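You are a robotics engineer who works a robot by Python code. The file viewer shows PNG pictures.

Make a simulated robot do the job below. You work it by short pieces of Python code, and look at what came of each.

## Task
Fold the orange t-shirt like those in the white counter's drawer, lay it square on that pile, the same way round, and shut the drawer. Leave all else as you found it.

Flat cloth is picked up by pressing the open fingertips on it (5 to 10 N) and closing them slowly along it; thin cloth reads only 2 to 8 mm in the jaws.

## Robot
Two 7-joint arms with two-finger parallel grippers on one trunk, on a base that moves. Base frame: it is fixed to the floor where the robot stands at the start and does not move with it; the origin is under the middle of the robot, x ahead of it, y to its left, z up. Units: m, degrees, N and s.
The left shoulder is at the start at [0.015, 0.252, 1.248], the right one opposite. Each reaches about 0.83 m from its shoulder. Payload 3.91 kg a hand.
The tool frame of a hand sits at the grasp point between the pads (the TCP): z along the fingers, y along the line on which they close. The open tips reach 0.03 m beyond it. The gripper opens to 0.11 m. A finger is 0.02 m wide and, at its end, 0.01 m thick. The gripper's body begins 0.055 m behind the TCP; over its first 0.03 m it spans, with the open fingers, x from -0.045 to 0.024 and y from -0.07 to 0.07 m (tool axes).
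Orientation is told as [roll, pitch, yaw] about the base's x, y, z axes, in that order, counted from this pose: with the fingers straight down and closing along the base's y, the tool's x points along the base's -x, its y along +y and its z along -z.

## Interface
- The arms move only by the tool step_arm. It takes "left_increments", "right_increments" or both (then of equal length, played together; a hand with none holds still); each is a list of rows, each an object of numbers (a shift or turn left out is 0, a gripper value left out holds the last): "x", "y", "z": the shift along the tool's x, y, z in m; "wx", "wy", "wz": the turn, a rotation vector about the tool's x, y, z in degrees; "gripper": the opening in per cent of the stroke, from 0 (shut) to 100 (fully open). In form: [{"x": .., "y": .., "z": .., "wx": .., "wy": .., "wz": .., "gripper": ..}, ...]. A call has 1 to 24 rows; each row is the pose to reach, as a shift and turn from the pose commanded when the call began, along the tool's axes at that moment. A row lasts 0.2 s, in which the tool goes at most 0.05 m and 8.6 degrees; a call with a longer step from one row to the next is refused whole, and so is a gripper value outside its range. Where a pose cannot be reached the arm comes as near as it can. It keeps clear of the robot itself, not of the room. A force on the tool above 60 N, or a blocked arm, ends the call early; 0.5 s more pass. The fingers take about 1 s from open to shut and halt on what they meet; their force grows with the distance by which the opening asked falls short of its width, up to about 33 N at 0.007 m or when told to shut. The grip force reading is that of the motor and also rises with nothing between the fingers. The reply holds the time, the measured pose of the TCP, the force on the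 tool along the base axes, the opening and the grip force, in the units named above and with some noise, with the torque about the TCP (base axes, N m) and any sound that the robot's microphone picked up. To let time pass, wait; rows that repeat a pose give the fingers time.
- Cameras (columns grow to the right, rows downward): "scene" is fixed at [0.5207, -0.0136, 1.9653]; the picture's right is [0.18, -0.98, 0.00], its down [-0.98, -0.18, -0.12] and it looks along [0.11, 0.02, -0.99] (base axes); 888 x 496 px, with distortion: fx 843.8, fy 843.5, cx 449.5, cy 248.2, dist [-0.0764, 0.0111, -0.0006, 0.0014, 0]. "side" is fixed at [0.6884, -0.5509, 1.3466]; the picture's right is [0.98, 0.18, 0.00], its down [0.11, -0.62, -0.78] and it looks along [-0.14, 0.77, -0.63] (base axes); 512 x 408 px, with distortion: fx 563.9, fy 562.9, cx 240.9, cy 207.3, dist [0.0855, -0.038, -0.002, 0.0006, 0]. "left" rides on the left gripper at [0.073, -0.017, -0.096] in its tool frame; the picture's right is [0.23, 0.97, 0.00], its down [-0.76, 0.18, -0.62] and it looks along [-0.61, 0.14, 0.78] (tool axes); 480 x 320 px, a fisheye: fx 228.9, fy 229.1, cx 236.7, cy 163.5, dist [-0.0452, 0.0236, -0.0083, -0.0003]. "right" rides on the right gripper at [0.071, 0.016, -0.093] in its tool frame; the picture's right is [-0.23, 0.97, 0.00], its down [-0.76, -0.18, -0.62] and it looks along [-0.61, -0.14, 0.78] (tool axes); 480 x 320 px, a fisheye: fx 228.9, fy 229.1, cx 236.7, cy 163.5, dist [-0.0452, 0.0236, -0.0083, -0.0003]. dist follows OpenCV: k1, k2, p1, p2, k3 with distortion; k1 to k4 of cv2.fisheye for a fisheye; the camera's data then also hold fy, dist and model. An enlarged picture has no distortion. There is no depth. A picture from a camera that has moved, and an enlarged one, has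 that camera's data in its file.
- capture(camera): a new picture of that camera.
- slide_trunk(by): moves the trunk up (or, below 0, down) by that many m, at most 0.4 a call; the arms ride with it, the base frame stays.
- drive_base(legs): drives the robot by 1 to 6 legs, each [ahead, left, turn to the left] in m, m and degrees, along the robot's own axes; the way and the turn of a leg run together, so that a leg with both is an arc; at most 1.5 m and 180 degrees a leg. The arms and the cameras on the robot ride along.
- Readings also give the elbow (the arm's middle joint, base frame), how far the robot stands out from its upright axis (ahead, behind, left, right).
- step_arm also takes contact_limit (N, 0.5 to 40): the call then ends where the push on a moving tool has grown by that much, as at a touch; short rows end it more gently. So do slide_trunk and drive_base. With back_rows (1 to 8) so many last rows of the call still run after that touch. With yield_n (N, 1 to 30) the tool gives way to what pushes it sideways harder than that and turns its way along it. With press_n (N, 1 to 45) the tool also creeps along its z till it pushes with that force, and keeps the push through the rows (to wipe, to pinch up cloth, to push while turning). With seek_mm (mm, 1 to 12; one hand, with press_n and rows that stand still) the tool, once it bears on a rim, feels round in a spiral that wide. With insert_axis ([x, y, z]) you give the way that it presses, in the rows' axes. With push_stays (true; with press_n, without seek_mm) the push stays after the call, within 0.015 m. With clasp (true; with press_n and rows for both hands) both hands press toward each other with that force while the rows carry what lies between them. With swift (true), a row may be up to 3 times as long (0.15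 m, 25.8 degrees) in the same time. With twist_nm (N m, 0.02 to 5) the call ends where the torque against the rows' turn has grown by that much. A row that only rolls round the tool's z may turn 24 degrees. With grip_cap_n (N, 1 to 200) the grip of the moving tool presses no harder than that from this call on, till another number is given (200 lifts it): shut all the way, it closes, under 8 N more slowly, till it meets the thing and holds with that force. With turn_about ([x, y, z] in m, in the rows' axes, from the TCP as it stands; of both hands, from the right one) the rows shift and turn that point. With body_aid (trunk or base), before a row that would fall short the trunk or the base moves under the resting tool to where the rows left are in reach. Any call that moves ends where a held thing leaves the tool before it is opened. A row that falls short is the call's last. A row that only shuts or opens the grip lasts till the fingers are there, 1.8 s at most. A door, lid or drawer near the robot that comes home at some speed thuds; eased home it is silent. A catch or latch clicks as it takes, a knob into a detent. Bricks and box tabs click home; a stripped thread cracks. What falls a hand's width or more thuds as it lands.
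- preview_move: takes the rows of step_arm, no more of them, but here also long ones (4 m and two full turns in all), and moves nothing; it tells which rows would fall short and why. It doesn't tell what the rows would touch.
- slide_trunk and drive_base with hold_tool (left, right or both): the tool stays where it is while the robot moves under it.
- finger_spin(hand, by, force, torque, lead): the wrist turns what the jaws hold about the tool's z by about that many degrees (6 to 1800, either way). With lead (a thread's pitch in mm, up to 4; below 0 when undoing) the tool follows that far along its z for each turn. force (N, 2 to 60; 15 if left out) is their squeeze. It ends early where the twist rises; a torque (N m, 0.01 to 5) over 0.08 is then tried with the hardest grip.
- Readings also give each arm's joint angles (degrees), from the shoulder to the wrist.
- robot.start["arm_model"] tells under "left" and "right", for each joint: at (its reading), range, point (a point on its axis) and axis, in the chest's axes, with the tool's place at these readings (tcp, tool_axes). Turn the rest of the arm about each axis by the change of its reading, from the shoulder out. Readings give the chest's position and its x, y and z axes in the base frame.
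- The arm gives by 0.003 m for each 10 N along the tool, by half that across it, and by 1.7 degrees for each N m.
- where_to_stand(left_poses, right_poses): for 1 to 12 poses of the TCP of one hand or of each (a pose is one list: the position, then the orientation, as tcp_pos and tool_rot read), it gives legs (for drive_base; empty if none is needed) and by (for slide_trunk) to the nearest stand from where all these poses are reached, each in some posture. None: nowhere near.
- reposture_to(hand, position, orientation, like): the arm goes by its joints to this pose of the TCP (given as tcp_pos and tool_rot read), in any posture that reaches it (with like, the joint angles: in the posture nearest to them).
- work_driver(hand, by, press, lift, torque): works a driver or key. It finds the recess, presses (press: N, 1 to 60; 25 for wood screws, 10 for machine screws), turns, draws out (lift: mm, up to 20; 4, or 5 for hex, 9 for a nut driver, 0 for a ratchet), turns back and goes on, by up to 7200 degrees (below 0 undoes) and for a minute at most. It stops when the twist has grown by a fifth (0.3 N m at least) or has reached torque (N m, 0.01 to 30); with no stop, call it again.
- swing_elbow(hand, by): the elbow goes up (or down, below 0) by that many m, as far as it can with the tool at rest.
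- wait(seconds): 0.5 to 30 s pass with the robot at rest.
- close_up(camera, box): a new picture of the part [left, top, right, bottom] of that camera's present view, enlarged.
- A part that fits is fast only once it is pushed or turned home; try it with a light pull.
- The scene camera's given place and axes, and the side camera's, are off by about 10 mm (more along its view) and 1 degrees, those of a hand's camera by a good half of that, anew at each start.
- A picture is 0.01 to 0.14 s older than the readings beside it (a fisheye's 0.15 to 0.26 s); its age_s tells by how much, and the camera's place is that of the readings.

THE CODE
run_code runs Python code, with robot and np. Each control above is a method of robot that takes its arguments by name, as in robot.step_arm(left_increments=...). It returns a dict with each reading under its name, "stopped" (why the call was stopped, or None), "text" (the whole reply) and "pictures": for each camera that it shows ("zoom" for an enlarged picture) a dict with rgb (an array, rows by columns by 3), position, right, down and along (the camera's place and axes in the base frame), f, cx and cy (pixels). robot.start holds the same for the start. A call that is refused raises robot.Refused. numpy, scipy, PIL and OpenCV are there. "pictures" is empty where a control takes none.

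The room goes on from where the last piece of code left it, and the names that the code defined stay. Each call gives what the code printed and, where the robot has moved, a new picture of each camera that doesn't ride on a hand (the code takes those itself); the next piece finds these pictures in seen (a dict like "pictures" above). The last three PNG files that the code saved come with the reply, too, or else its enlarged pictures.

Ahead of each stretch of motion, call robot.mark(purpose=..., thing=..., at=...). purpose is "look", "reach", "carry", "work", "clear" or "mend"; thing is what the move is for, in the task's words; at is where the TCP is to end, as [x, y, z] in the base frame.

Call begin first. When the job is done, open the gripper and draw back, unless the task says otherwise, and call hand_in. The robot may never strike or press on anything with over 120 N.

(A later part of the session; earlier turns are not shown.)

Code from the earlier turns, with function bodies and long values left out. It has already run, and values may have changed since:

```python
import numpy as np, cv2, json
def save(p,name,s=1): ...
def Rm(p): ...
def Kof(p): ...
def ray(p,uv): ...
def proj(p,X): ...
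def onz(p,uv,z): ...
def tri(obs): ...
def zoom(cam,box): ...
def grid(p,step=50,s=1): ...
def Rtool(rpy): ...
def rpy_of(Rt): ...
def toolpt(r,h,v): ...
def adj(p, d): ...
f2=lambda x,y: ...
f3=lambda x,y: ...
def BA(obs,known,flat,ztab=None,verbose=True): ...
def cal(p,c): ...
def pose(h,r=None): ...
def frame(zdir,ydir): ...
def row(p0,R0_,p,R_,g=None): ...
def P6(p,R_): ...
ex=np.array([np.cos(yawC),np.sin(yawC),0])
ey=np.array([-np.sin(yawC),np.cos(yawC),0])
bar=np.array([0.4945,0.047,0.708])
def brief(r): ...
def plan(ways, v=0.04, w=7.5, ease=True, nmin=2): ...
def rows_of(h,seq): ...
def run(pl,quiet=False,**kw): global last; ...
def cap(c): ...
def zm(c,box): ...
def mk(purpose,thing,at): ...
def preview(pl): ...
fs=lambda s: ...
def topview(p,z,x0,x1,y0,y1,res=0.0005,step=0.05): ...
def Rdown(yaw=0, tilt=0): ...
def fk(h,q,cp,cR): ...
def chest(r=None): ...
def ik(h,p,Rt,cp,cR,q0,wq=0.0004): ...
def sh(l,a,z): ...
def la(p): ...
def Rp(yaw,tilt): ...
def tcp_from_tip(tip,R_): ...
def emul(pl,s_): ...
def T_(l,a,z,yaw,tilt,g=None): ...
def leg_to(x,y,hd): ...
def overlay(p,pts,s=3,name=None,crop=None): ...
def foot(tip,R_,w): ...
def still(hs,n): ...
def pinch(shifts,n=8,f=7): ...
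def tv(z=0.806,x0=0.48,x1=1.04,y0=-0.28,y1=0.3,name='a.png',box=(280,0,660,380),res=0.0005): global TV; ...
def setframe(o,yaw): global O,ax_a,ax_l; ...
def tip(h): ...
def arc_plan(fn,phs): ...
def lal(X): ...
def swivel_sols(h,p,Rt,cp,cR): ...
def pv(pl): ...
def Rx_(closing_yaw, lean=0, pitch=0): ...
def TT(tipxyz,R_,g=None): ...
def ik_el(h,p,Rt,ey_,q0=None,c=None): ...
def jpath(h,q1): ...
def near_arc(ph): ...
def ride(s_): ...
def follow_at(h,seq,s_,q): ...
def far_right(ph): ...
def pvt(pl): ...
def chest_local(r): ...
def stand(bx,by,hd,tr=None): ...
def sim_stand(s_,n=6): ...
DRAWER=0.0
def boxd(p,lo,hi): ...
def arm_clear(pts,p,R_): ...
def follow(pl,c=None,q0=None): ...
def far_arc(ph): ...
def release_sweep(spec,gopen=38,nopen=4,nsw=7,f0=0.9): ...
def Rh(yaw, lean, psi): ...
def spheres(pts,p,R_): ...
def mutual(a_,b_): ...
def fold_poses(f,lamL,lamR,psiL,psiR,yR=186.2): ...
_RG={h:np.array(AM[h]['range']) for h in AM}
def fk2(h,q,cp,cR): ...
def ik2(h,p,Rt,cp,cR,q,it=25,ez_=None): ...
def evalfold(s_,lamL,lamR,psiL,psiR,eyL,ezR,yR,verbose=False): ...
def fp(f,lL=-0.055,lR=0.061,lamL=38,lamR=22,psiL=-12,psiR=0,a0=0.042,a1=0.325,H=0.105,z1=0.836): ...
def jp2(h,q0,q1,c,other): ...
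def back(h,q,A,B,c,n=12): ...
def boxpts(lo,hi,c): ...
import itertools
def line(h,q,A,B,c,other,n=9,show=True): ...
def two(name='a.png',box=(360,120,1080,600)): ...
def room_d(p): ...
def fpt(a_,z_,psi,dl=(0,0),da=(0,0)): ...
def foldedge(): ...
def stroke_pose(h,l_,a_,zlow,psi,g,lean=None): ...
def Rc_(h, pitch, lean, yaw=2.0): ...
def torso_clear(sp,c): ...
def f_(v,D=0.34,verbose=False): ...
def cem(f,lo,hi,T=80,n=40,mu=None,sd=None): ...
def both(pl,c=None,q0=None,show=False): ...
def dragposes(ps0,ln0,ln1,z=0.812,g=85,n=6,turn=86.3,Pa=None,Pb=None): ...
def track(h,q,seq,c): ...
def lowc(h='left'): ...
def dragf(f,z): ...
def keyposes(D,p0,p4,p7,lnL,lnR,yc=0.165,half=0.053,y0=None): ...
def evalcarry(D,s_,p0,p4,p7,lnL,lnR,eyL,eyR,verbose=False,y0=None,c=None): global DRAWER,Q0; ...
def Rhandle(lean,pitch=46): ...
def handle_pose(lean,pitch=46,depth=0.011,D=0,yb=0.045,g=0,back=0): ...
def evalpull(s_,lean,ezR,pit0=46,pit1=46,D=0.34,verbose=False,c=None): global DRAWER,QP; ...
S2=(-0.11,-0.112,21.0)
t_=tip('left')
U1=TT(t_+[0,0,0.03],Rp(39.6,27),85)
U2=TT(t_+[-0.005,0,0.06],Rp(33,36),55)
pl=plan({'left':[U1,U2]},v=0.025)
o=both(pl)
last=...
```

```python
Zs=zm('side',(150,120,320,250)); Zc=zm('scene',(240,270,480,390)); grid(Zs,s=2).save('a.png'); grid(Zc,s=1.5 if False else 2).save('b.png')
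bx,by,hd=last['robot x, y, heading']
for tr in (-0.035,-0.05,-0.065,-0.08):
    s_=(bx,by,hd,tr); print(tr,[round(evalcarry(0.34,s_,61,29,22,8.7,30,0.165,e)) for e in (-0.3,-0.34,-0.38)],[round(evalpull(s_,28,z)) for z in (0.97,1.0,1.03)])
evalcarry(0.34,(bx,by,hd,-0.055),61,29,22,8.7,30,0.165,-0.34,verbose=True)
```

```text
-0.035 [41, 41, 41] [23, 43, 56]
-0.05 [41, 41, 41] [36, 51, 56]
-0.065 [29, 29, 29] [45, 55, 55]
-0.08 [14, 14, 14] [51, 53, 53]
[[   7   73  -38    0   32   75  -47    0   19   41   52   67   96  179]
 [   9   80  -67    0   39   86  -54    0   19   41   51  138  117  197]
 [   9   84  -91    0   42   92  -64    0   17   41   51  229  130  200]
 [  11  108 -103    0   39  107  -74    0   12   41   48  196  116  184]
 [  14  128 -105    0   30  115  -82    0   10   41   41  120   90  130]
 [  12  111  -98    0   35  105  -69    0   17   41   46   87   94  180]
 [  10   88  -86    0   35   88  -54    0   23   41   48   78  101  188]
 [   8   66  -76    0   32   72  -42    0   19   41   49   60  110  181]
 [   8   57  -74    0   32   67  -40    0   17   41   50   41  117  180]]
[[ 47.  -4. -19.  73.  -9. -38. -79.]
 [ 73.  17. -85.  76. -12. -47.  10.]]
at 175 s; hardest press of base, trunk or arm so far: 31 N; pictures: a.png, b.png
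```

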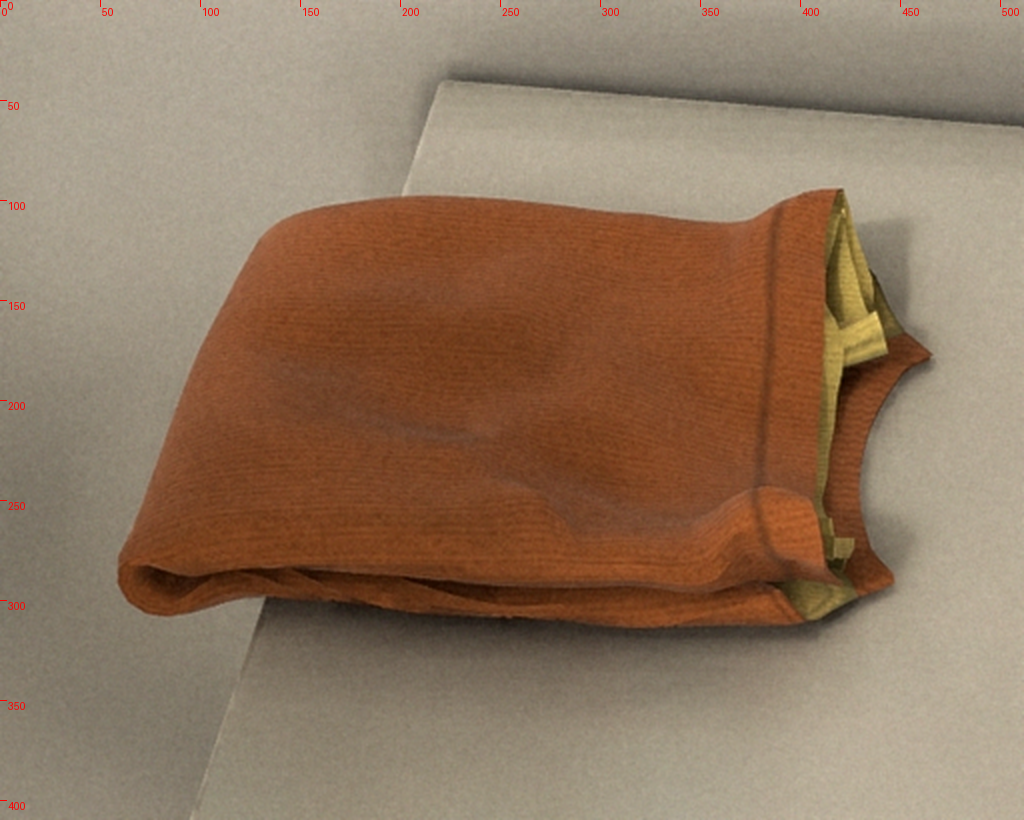

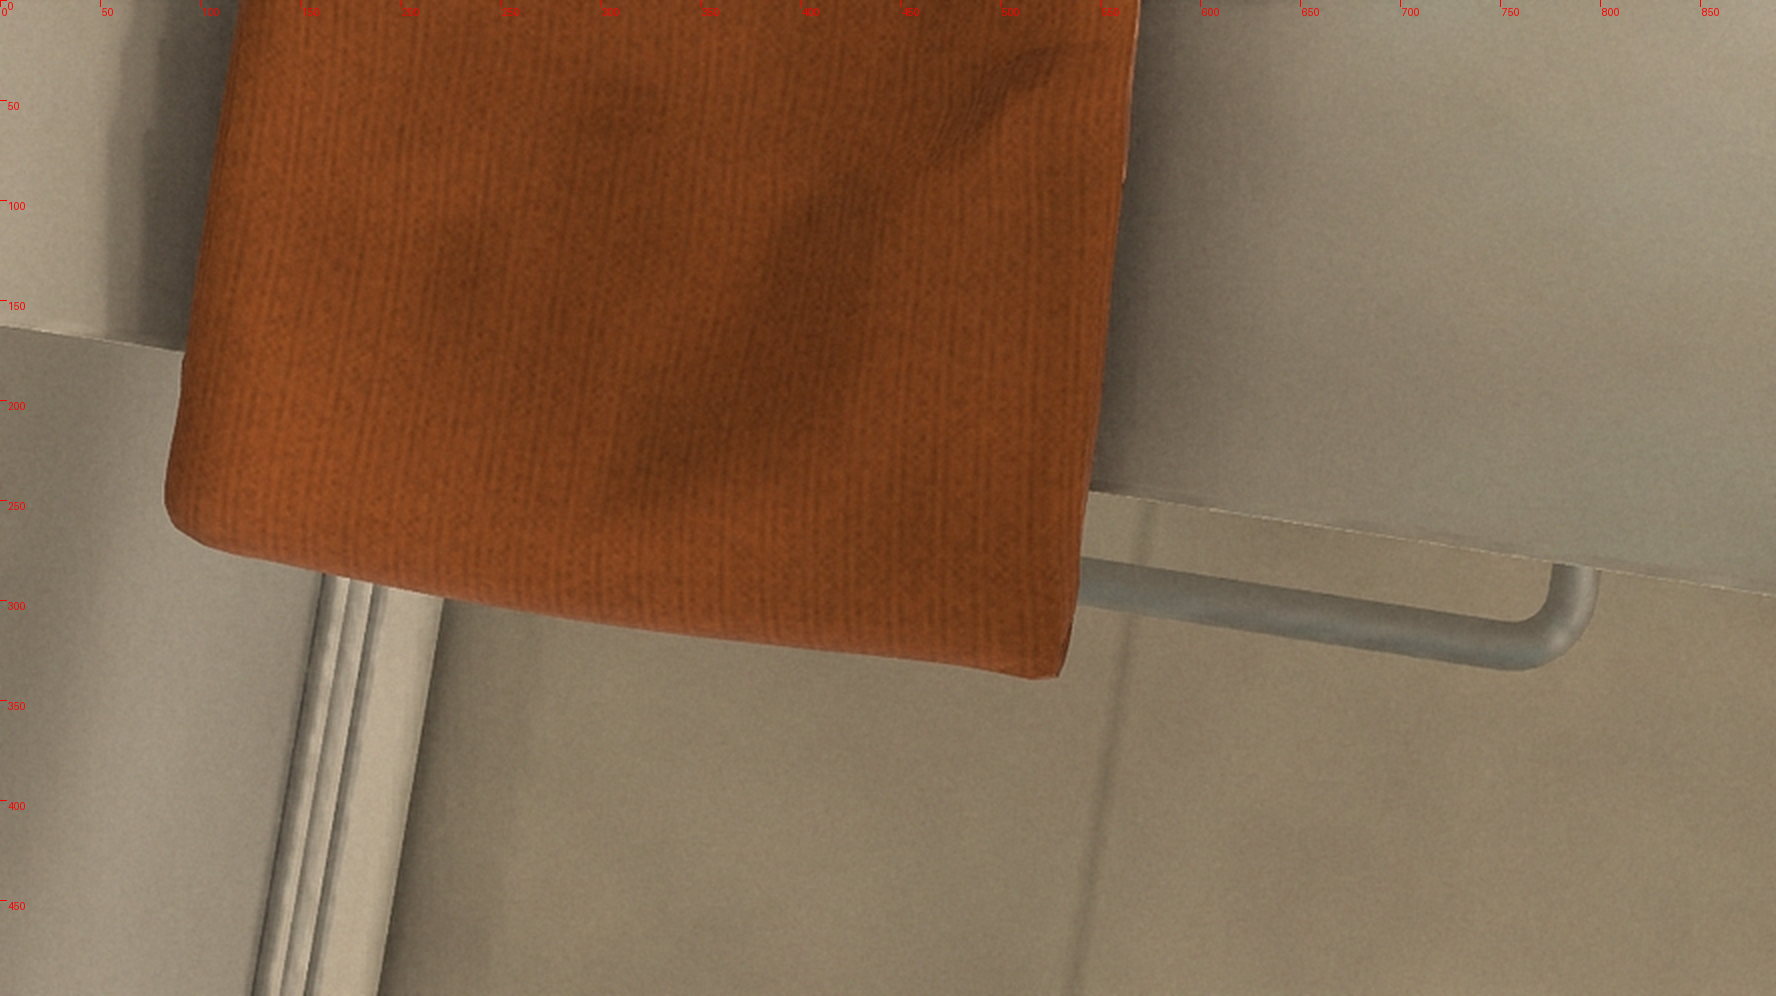

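```python
X,r=tri([(Zs,(60,287)),(Zc,(526,338))]); print('near fold corner',X,r)
X,r=tri([(Zs,(135,116)),(Zc,(88,262))]); print('far fold corner',X,r)
print('profile',[ (lambda d:(Zs['position']+d*(0.08-Zs['position'][1])/d[1]).round(4).tolist())(ray(Zs,uv)) for uv in ((59,287),(80,307),(75,281),(131,299),(131,281))])
c2=stand(bx,by,hd,-0.04); q2={}
for h in ('left','right'):
    p,R_=pose(h); q,e,er,pts=ik(h,p+[0,0,-0.047],R_,*c2,last[h+'_joint angles']); q2[h]=q; print(h,q.round(),pts[3].round(3),e,torso_clear(spheres(pts,p+[0,0,-0.047],R_),c2))
def plan_from(start,ways,**kw):
    global last; sv=last; last=dict(sv)
    for h,(p,R_) in start.items(): last[h+'_tcp_pos']=list(p); last[h+'_tool_rot']=list(rpy_of(R_))
    try: return plan(ways,**kw)
    finally: last=sv
LW=TT((0.425,0.218,0.845),Rc_('left',61,8.7),55); RH=handle_pose(28,back=0.055,g=28)
st={h:(pose(h)[0]+[0,0,-0.047],pose(h)[1]) for h in ('left','right')}
pl=plan_from(st,{'left':[LW],'right':[RH]}); o=both(pl,c2,q2,show=True)
evalcarry(0.34,(bx,by,hd,-0.04),61,29,22,8.7,30,0.165,-0.36,verbose=True); evalpull((bx,by,hd,-0.04),28,1.02,verbose=True)
```

```text
near fold corner [0.4777 0.0801 0.812 ] [0.001 0.001]
far fold corner [0.4766 0.2452 0.8064] [0.001 0.001]
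profile [[0.4782, 0.08, 0.8122], [0.4883, 0.08, 0.8008], [0.4868, 0.08, 0.8173], [0.515, 0.08, 0.81], [0.5155, 0.08, 0.8215]]
left [ 15.  11. -41. 132. -22. -98.  46.] [-0.19   0.174  0.873] 1.9089589202289694e-06 0.045225031707710306
right [ 108.   62. -106.  123.   72.  -85. -100.] [ 0.276 -0.536  1.193] 4.063160755260376e-06 0.23658297889232904
left q6 -98..-52 q4 93..131 q2 min 12 elbow y 0.181..0.338 z min 0.874 clear (np.float64(-0.07), 'wall#4') at row 15 err 0.0000 end q [ 61.  30. -69.  93.  -6. -52. -25.]
right q6 -83..-41 q4 79..122 q2 min 23 elbow y -0.533..-0.361 z min 0.967 clear (np.float64(0.058), 'counter#12') at row 15 err 0.0000 end q [ 59.  23. -75.  79.  -2. -41.   1.]
mutual/torsoL/torsoR [0.15  0.052 0.185] [15  0 15] rows 16
[[ 16.59  12.07 -41.96 130.68 -21.99 -97.8   44.06  -0.18   0.18   0.87]
 [ 23.22  15.12 -44.97 126.08 -20.86 -95.38  35.15  -0.15   0.21   0.88]
 [ 29.44  18.2  -48.16 121.51 -19.35 -91.45  26.2   -0.13   0.24   0.89]
 [ 35.41  21.18 -51.5  116.88 -17.54 -86.16  17.13  -0.11   0.26   0.9 ]
 [ 41.27  23.95 -55.02 112.08 -15.47 -79.64   7.86  -0.09   0.29   0.92]
 [ 47.18  26.36 -58.77 106.93 -13.09 -72.05  -1.71  -0.07   0.31   0.94]
 [ 53.27  28.25 -62.86 101.21 -10.28 -63.5  -11.69  -0.05   0.32   0.96]
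 [ 59.73  29.42 -67.54  94.67  -6.83 -54.14 -22.21  -0.03   0.34   0.98]]
[[ 106.9    61.29 -105.85  122.13   72.11  -82.52  -97.35    0.28   -0.53    1.19]
 [ 102.36   58.23 -104.04  118.34   69.42  -73.58  -86.44    0.29   -0.52    1.17]
 [  97.33   54.97 -102.12  114.65   64.4   -64.95  -74.44    0.29   -0.5     1.16]
 [  91.58   51.26  -99.72  110.68   56.6   -57.26  -60.91    0.3    -0.49    1.13]
 [  84.79   46.84  -96.17  105.99   45.86  -51.29  -46.      0.3    -0.47    1.1 ]
 [  76.9    41.39  -91.    100.05   32.7   -47.37  -30.74    0.29   -0.44    1.06]
 [  68.54   34.47  -84.42   92.28   18.08  -44.73  -16.27    0.27   -0.41    1.02]
 [  60.79   25.61  -77.02   81.9     2.21  -41.95   -2.43    0.25   -0.37    0.98]]
[[   7   68  -35    0   29   70  -44    0   19   41   52   67   93  171]
 [   9   77  -64    0   37   83  -52    0   19   41   51  138  115  194]
 [  10   82  -88    0   41   90  -62    0   18   41   51  229  129  200]
 [  12  106 -100    0   38  105  -72    0   15   41   48  196  114  192]
 [  15  125 -102    0   30  112  -79    0   13   41   41  120   90  134]
 [  13  108  -94    0   34  102  -66    0   21   41   46   87   93  184]
 [  11   85  -82    0   33   85  -51    0   24   41   48   78  100  184]
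 [   8   61  -73    0   30   67  -39    0   19   41   49   60  109  174]
 [   8   51  -69    0   29   62  -36    0   17   41   50   41  116  174]]
[[ 46.  -4. -19.  68. -10. -35. -77.]
 [ 70.  17. -85.  72. -15. -44.  13.]]
[[  31   59  -31    0   37  177 -288 1020]
 [  34   74  -44    0   40  184 -311 1009]
 [  34   85  -55    0   40  182 -321  995]
 [  32   92  -65    0   39  164 -321  976]
 [  28   97  -74    0   37  117 -313  955]
 [  23   99  -83    0   32   70 -301  933]] [  76.   14. -106.   59.   -2.  -31.   31.] [  56.   10. -113.   99.  -22.  -83.   36.]
at 175 s; hardest press of base, trunk or arm so far: 31 N; pictures: none, as the robot has not moved
```

```python
def jcheck(h,q0,q1,c,qo,n=9,show=True):
    oh='left' if h=='right' else 'right'; p,R_,pts=fk(oh,np.array(qo),*c); so=spheres(pts,p,R_); m=[]
    for f in np.linspace(0,1,n):
        p,R_,pts=fk(h,np.array(q0)+(np.array(q1)-q0)*f,*c); sp=spheres(pts,p,R_); a_=arm_clear(pts,p,R_); t_=p+0.03*R_[:,2]; m.append([a_[0],mutual(sp,so)[0],torso_clear(sp,c),min(room_d(t_).values())])
        if show: print(t_.round(3),pts[3].round(3),a_,np.round(m[-1][1:],3))
    return np.min(m,0)
def targets(c):
    A=keyposes(0.34,61,29,22,8.7,30)[0][0]; qK=ik2('left',A[0],A[1],*c,[46,-4,-19,68,-10,-35,-77],60,(1,0.168))[0]; qLW=ik2('left',LW[0],LW[1],*c,qK)[0]
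    A=handle_pose(28); qh=ik2('right',A[0],A[1],*c,[76,14,-106,59,-2,-31,31],60,(2,1.015))[0]; qRH=ik2('right',RH[0],RH[1],*c,qh)[0]
    return qLW,qRH
qLW,qRH=targets(c2); print(qLW.round(),qRH.round())
m1=jcheck('left',q2['left'],qLW,c2,q2['right']); m2=jcheck('right',q2['right'],qRH,c2,qLW); print(m1,m2)
if min(m1.min(),m2.min())>0.02:
    mk('reach','drawer handle',RH[0])
    last=robot.slide_trunk(by=-0.047); brief(last)
    c=chest(); qLW,qRH=targets(c)
    m1=jcheck('left',last['left_joint angles'],qLW,c,last['right_joint angles'],show=False); m2=jcheck('right',last['right_joint angles'],qRH,c,qLW,show=False); print(m1,m2)
```

```text
[ 34.   2. -20.  93.  -7. -47. -78.] [  77.   23. -104.   79.   -2.  -42.   28.]
[0.173 0.127 0.828] [-0.19   0.174  0.873] (np.float64(0.09), 'wall#4') [0.291 0.045 0.206]
[0.21  0.135 0.824] [-0.175  0.174  0.873] (np.float64(0.09), 'wall#4') [0.286 0.062 0.203]
[0.246 0.144 0.822] [-0.159  0.175  0.873] (np.float64(0.09), 'wall#4') [0.288 0.072 0.195]
[0.28  0.154 0.822] [-0.143  0.175  0.874] (np.float64(0.091), 'wall#4') [0.295 0.072 0.185]
[0.313 0.166 0.824] [-0.127  0.175  0.876] (np.float64(0.091), 'wall#4') [0.301 0.073 0.175]
[0.344 0.178 0.827] [-0.112  0.176  0.879] (np.float64(0.091), 'wall#4') [0.305 0.075 0.164]
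[0.373 0.19  0.831] [-0.097  0.176  0.882] (np.float64(0.088), 'wall#10') [0.312 0.078 0.141]
[0.4   0.204 0.837] [-0.082  0.176  0.886] (np.float64(0.067), 'wall#10') [0.322 0.08  0.116]
[0.425 0.218 0.845] [-0.067  0.176  0.891] (np.float64(0.05), 'wall#10') [0.332 0.083 0.095]
[ 0.366 -0.281  0.899] [ 0.276 -0.536  1.193] (np.float64(0.227), 'counter#10') [0.332 0.237 0.186]
[ 0.407 -0.252  0.875] [ 0.291 -0.513  1.179] (np.float64(0.187), 'counter#12') [0.32  0.247 0.136]
[ 0.442 -0.219  0.853] [ 0.302 -0.489  1.163] (np.float64(0.154), 'counter#12') [0.3   0.256 0.094]
[ 0.47  -0.183  0.832] [ 0.31  -0.465  1.144] (np.float64(0.128), 'counter#12') [0.282 0.258 0.058]
[ 0.489 -0.145  0.812] [ 0.315 -0.44   1.123] (np.float64(0.106), 'counter#12') [0.263 0.249 0.031]
[ 0.499 -0.104  0.793] [ 0.315 -0.415  1.101] (np.float64(0.087), 'counter#12') [0.233 0.24  0.018]
[ 0.499 -0.061  0.774] [ 0.312 -0.39   1.078] (np.float64(0.071), 'counter#12') [0.203 0.229 0.018]
[ 0.488 -0.018  0.754] [ 0.304 -0.366  1.055] (np.float64(0.059), 'counter#12') [0.175 0.216 0.027]
[0.468 0.024 0.734] [ 0.293 -0.342  1.032] (np.float64(0.058), 'counter#12') [0.15  0.203 0.046]
[0.05   0.2862 0.0452 0.0951] [0.058  0.1501 0.2025 0.0176]
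at 175 s; hardest press of base, trunk or arm so far: 31 N; pictures: none, as the robot has not moved
```

```python
RH0=handle_pose(28,back=0.055,g=28); RH=(RH0[0]-0.05*ex,RH0[1],28)
qLW,qRH=targets(c2); m2=jcheck('right',q2['right'],qRH,c2,qLW,show=False); print(m2)
def repo(h,P,q):
    global last
    last=robot.reposture_to(hand=h,position=[float(v) for v in P[0]],orientation=[float(v) for v in rpy_of(P[1])],like=[float(v) for v in q]); return last
if m2.min()>0.035:
    mk('reach','drawer handle',RH[0])
    last=robot.slide_trunk(by=-0.047); brief(last)
    c=chest(); qLW,qRH=targets(c)
    m1=jcheck('left',last['left_joint angles'],qLW,c,last['right_joint angles'],show=False); m2=jcheck('right',last['right_joint angles'],qRH,c,qLW,show=False); print(m1,m2)
    if min(m1.min(),m2.min())>0.03 and not last['stopped']:
        mk('reach','orange t-shirt (folded edge)',LW[0]); repo('left',LW,qLW)
        mk('reach','drawer handle',RH[0]); repo('right',RH,qRH); brief(last)
        Rr=cap('right'); overlay(Rr,[(bar+ey*s,(255,0,0)) for s in (-0.04,0,0.04)],s=3,name='a.png'); grid(cap('left'),s=3).save('b.png')
```

```text
[0.093  0.144  0.2034 0.0511]
t=176.2 stopped=None
 left: p=[0.1596, 0.1189, 0.8532] rot=[-0.6, -35.4, 32.0] F=[0.3, -0.1, -0.2] w=0.0608 gf=0.0 q=[15.0, 11.0, -41.5, 132.2, -22.6, -98.7, 46.3] el=[-0.1881, 0.176, 0.872]
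 right: p=[0.3632, -0.276, 0.9291] rot=[9.9, 5.7, -174.9] F=[-0.6, -0.1, -0.4] w=0.0313 gf=0.1 q=[80.2, 62.7, -73.0, 123.6, 66.3, -97.7, -105.2] el=[0.2589, -0.543, 1.1249]
 base=[-0.1211, -0.1182, 21.0] out=[0.48, 0.28, 0.37, 0.61] chest=[-0.0987, -0.1071, 1.21] trunk=[-0.46, 0.054]
 hardest press of base, trunk or arm so far: 31 N | stops so far: 3
[0.05   0.287  0.0438 0.0951] [0.093  0.144  0.2051 0.0626]
t=183.6 stopped=None
 left: p=[0.3989, 0.2127, 0.8592] rot=[61.3, 4.2, -80.5] F=[0.1, -0.1, 0.0] w=0.0608 gf=0.1 q=[33.6, 1.6, -19.7, 93.7, -7.4, -46.9, -79.5] el=[-0.0671, 0.1739, 0.8891]
 right: p=[0.3994, 0.0088, 0.7521] rot=[-49.6, -19.1, 112.2] F=[-0.1, 0.0, 0.3] w=0.0313 gf=0.1 q=[76.0, 24.6, -106.3, 88.5, -5.4, -50.5, 31.6] el=[0.2911, -0.348, 1.0262]
 base=[-0.1211, -0.1182, 21.0] out=[0.65, 0.28, 0.31, 0.44] chest=[-0.099, -0.1072, 1.2106] trunk=[-0.46, 0.054]
 hardest press of base, trunk or arm so far: 31 N | stops so far: 3
at 184 s; hardest press of base, trunk or arm so far: 31 N; pictures: scene, side, a.png, b.png
```

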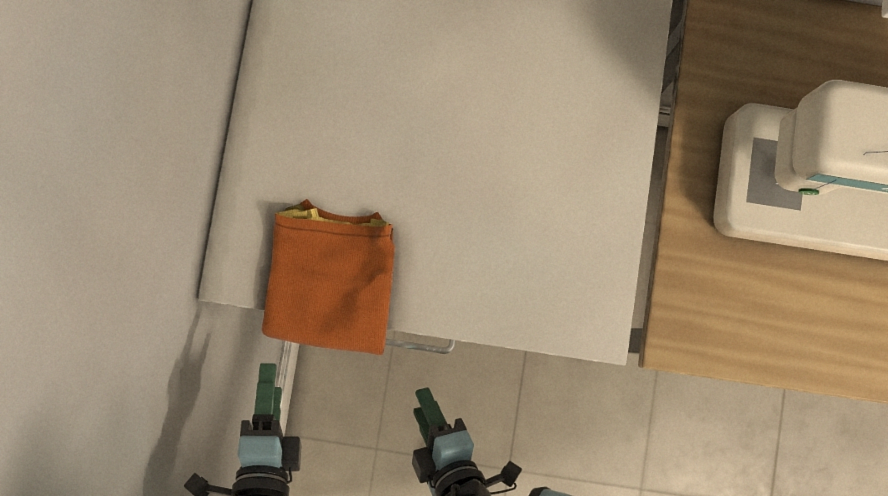

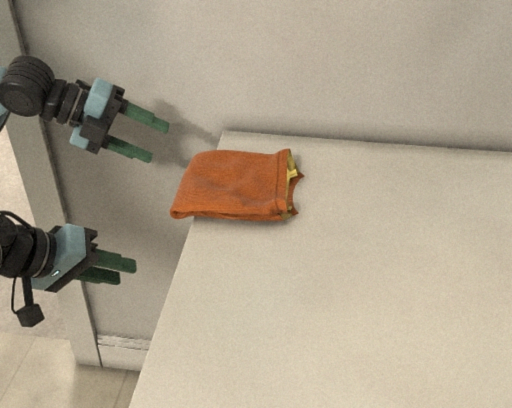

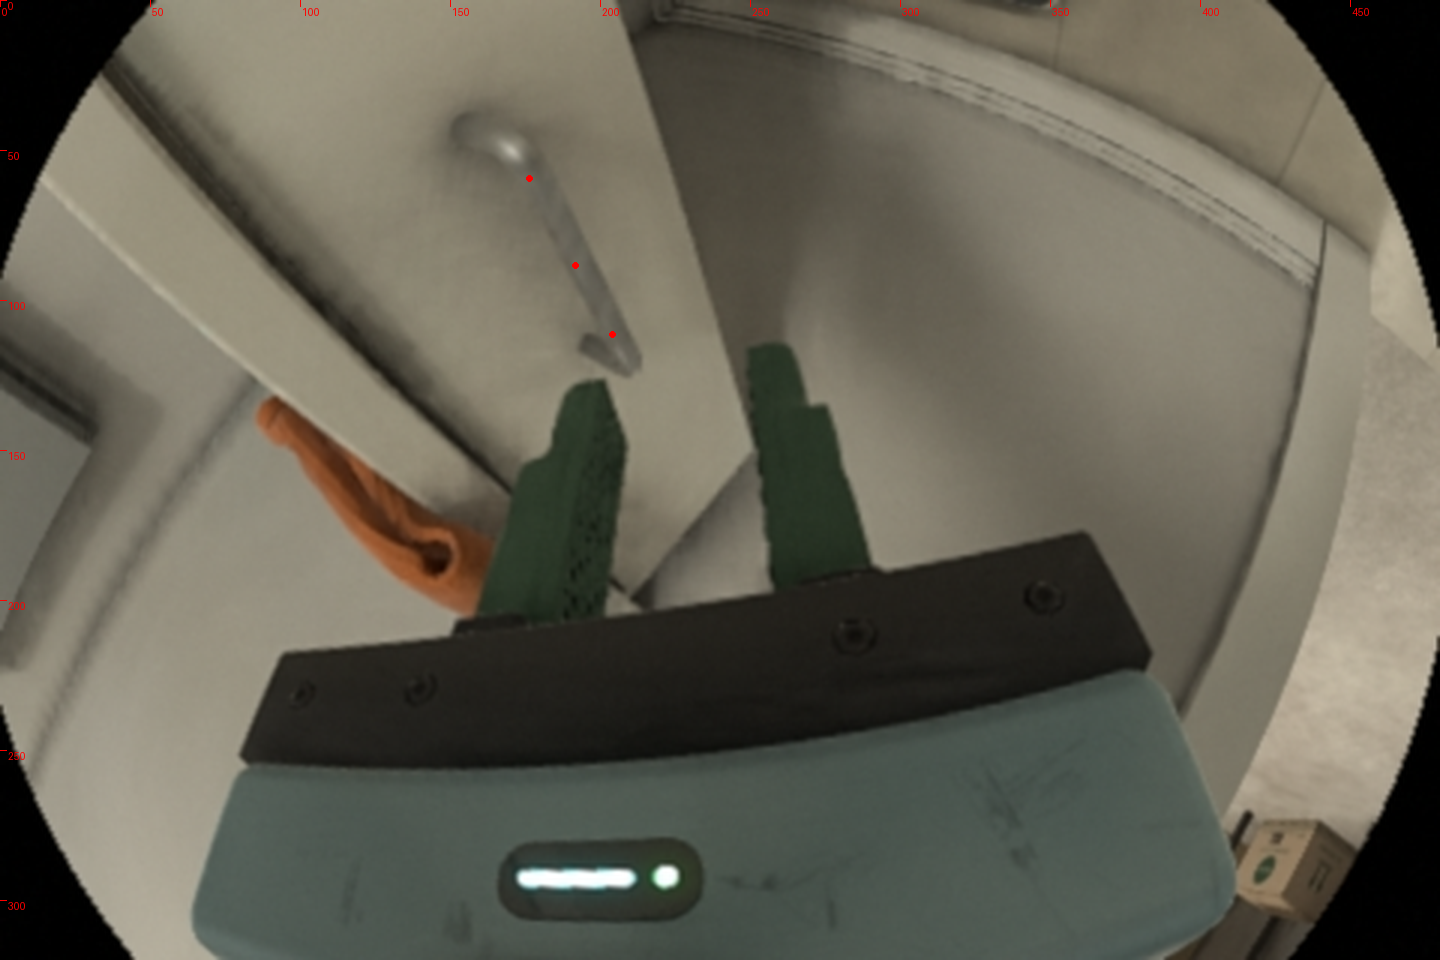

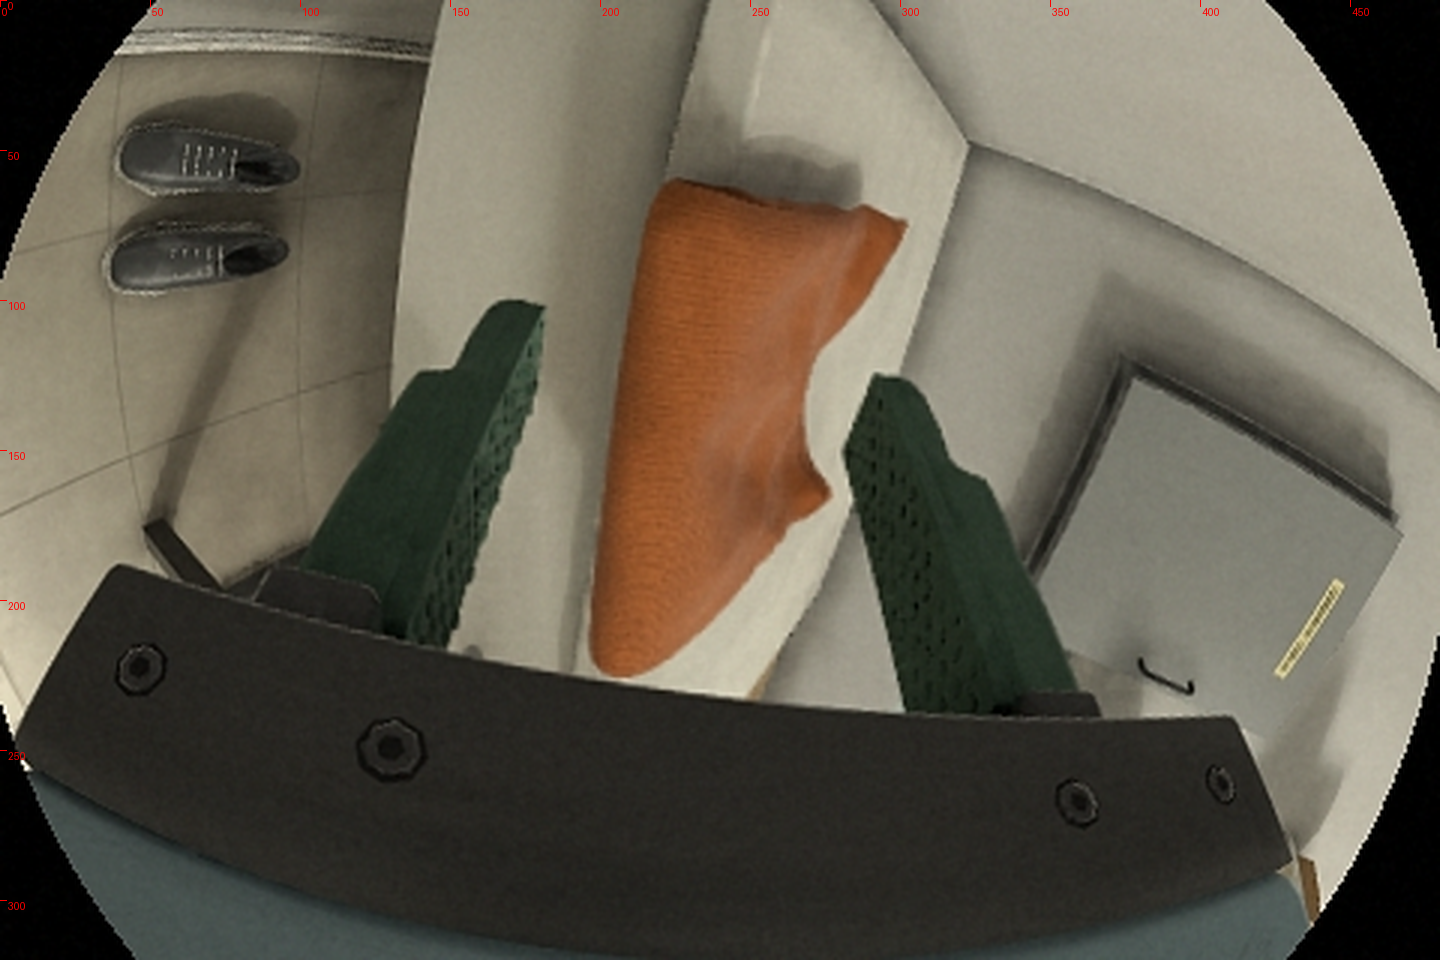

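```python
G=handle_pose(28,depth=0.012,g=24); G=(G[0]+np.array([-0.001,0,-0.001]),G[1],24)
body=np.array([G[0]+G[1]@np.array([x,y,z]) for x in (-0.045,0.024) for y in (-0.07,0.07) for z in (-0.055,-0.085)])
print('body corners',body[np.argsort(-body[:,0])[:4]].round(3))
tips=np.array([G[0]+G[1]@np.array([x,y,0.03]) for x in (-0.01,0.01) for y in (-0.0232,0.0232)]); print('tips',tips.round(3))
pl=plan({'right':[(G[0]-0.035*G[1][:,2],G[1],24),G]},v=0.02); o=both(pl); t=pv(pl); print(t)
```

```text
body corners [[ 0.506 -0.009  0.793]
 [ 0.488 -0.024  0.812]
 [ 0.481  0.051  0.816]
 [ 0.463  0.036  0.834]]
tips [[0.515 0.061 0.719]
 [0.482 0.06  0.685]
 [0.522 0.043 0.712]
 [0.49  0.042 0.679]]
right q6 -49..-31 q4 59..87 q2 min 14 elbow y -0.347..-0.289 z min 1.018 clear (np.float64(0.017), 'counter#12') at row 6 err 0.0000 end q [  76.   14. -105.   59.   -3.  -31.   31.]
mutual/torsoL/torsoR [0.145 0.079 0.178] [0 0 6] rows 7
ok
at 184 s; hardest press of base, trunk or arm so far: 31 N; pictures: scene, side
```

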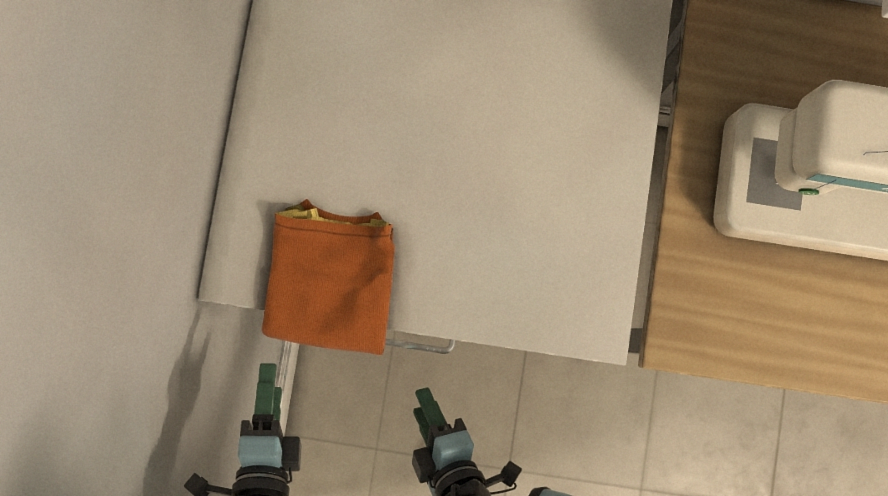

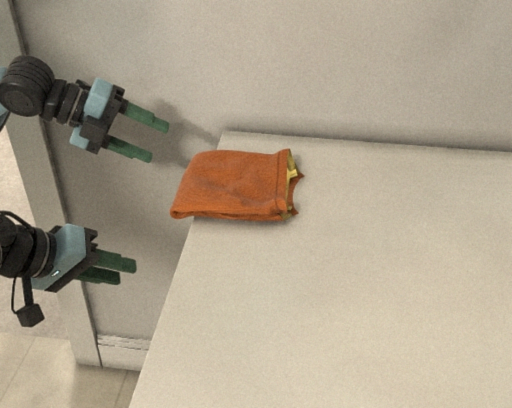

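```python
G=handle_pose(28,pitch=54,depth=0.011,g=23); G=(G[0]+np.array([-0.001,0,-0.001]),G[1],23)
body=np.array([G[0]+G[1]@np.array([x,y,z]) for x in (-0.045,0.024) for y in (-0.07,0.07) for z in (-0.055,-0.085)])
print('body corners',body[np.argsort(-body[:,0])[:3]].round(3))
tips=np.array([G[0]+G[1]@np.array([x,y,0.03]) for x in (-0.01,0.01) for y in (-0.0227,0.0227)]); print('tips',tips[:,0].round(3))
pl=plan({'right':[(G[0]-0.035*G[1][:,2],G[1],23),G]},v=0.02); o=both(pl); t=pv(pl); print(t)
pull={'right':[(G[0]-ex*d,G[1],0) for d in np.linspace(0.02,0.34,12)]}
o2=both(pull,q0={'right':o['right'][-1,:7],'left':last['left_joint angles']})
t2=pv({'right':pl['right']+pull['right']}); print(t2)
if o['ok'] and t=='ok' and t2=='ok':
    mk('reach','drawer handle',G[0])
    run({'right':pl['right'][:-3]},quiet=True); run({'right':pl['right'][-3:]},contact_limit=6)
    grid(zm('right',(150,70,310,200)),s=2).save('a.png')
```

```text
body corners [[ 0.493 -0.01   0.795]
 [ 0.472 -0.025  0.81 ]
 [ 0.466  0.05   0.814]]
tips [0.512 0.485 0.52  0.493]
right q6 -49..-36 q4 59..87 q2 min 13 elbow y -0.346..-0.288 z min 1.004 clear (np.float64(0.03), 'counter#12') at row 5 err 0.0000 end q [  73.   13. -105.   59.  -17.  -36.   38.]
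mutual/torsoL/torsoR [0.146 0.079 0.173] [0 0 5] rows 6
ok
right q6 -86..-40 q4 64..96 q2 min 9 elbow y -0.318..-0.296 z min 0.920 clear (np.float64(0.05), 'counter#12') at row 0 err 0.0000 end q [  52.    9. -113.   96.  -31.  -86.   34.]
mutual/torsoL/torsoR [0.136 0.079 0.058] [10  0 11] rows 12
ok
t=187.3 stopped=None
 left: p=[0.3989, 0.2127, 0.8592] rot=[61.3, 4.2, -80.5] F=[0.2, 0.1, 0.3] w=0.0608 gf=0.1 q=[33.6, 1.6, -19.7, 93.8, -7.4, -46.9, -79.5] el=[-0.0671, 0.1739, 0.8891]
 right: p=[0.4813, 0.0359, 0.7161] rot=[-57.3, -16.1, 114.6] F=[-0.4, -0.6, 0.0] w=0.0256 gf=0.1 q=[72.7, 13.6, -104.1, 58.9, -17.2, -36.3, 37.6] el=[0.2711, -0.289, 1.003]
 base=[-0.1211, -0.1182, 21.0] out=[0.65, 0.28, 0.31, 0.38] chest=[-0.099, -0.1072, 1.2105] trunk=[-0.46, 0.054]
 right joints allow a turn about the tool's z of: [230.0, -240.0] | hardest press of base, trunk or arm so far: 31 N | stops so far: 3
at 187 s; hardest press of base, trunk or arm so far: 31 N; pictures: scene, side, a.png
```

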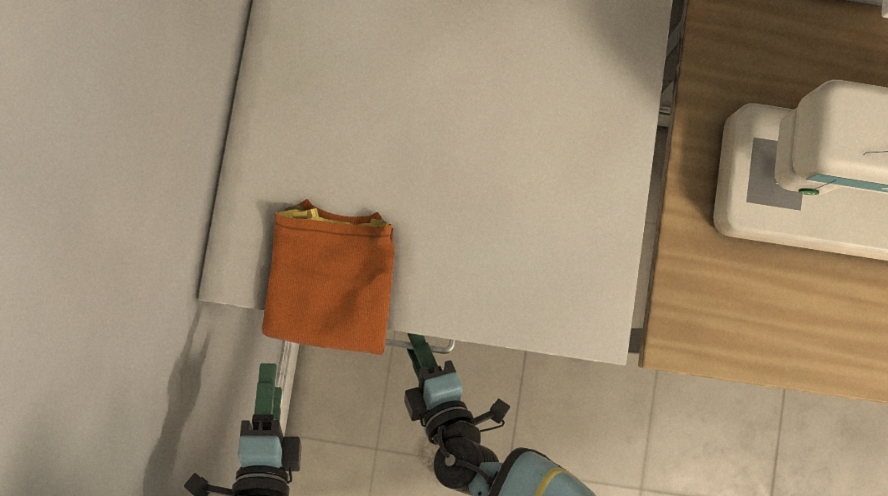

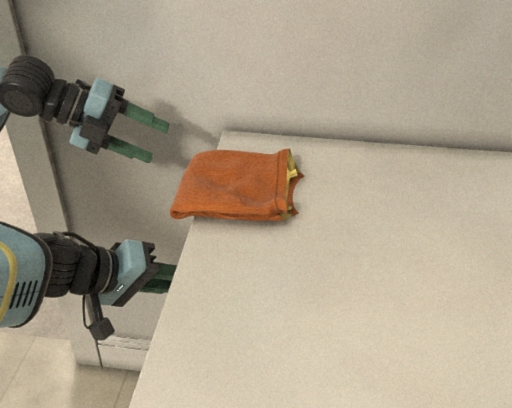

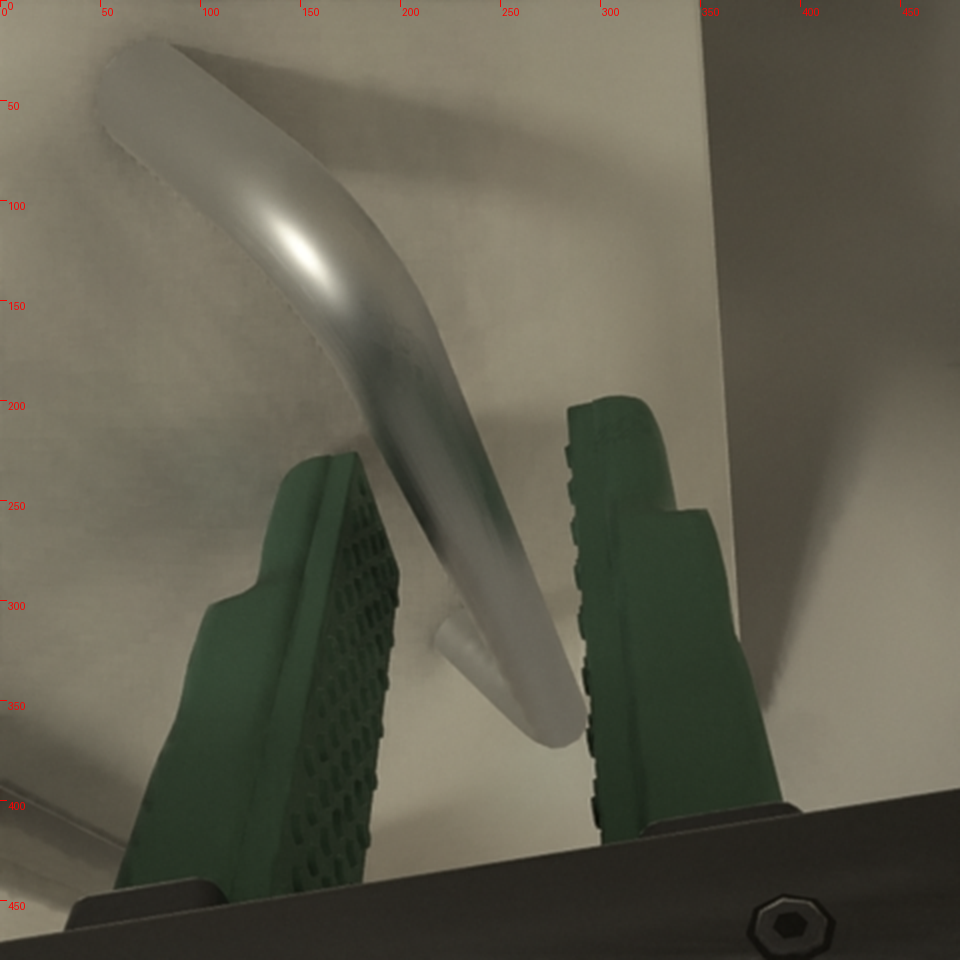

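```python
mk('work','drawer',G[0]-ex*0.34)
p,R_=pose('right'); run({'right':[(p,R_,0)]},quiet=True); print(last['right_grip_width'],last['right_finger_force'],last['right_contact_force'],last['right_tcp_pos'])
if 0.006<last['right_grip_width']<0.014:
    pG2,RG2=pose('right')
    pl=plan({'right':[(pG2-ex*0.29,RG2,0)]},v=0.022); run(pl,yield_n=8)
    if not last['stopped']:
        p,R_=pose('right'); d=(pG2-p)@ex
        run(plan({'right':[(p-ex*(0.34-d),R_,0)]},v=0.006),contact_limit=7)
    DRAWER=float((pG2-pose('right')[0])@ex); print('open',DRAWER)
    tv(z=0.686,x0=0.16,x1=0.54,y0=-0.02,y1=0.36,name='a.png',box=(170,280,480,496),res=0.00038); grid(cap('left'),s=3).save('b.png')
```

```text
0.0097 33.5 [-0.2, 0.0, 0.9] [0.4812, 0.0363, 0.7163]
t=191.6 stopped=None
 left: p=[0.3991, 0.2131, 0.859] rot=[61.3, 4.2, -80.5] F=[0.1, 0.0, 0.3] w=0.0608 gf=0.0 q=[33.6, 1.6, -19.7, 93.8, -7.4, -46.9, -79.5] el=[-0.0671, 0.1739, 0.8891]
 right: p=[0.1924, 0.0296, 0.7158] rot=[-57.6, -15.8, 114.4] F=[2.7, 5.2, -0.2] w=0.0097 gf=33.1 q=[51.8, 13.5, -105.6, 94.5, -31.6, -78.1, 29.8] el=[0.187, -0.321, 0.9221]
 base=[-0.1211, -0.1182, 21.0] out=[0.65, 0.28, 0.31, 0.37] chest=[-0.0987, -0.1067, 1.2105] trunk=[-0.46, 0.054]
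 right joints allow a turn about the tool's z of: [180.0, -240.0] | hardest press of base, trunk or arm so far: 31 N | stops so far: 3
t=194.3 stopped=None
 left: p=[0.399, 0.2131, 0.8589] rot=[61.3, 4.2, -80.5] F=[0.3, 0.1, 0.1] w=0.0608 gf=0.1 q=[33.7, 1.6, -19.7, 93.9, -7.4, -47.1, -79.5] el=[-0.067, 0.1739, 0.8881]
 right: p=[0.1415, 0.0282, 0.7156] rot=[-57.6, -15.9, 114.5] F=[2.3, 4.9, -0.2] w=0.0097 gf=33.0 q=[47.8, 10.7, -107.9, 95.5, -34.9, -83.7, 29.6] el=[0.1632, -0.313, 0.9081]
 base=[-0.1211, -0.1182, 21.0] out=[0.65, 0.28, 0.31, 0.35] chest=[-0.0984, -0.1065, 1.2099] trunk=[-0.46, 0.054]
 right joints allow a turn about the tool's z of: [170.0, -240.0] | hardest press of base, trunk or arm so far: 31 N | stops so far: 3
open 0.33979649672170437
at 194 s; hardest press of base, trunk or arm so far: 31 N; pictures: scene, side, a.png, b.png
```

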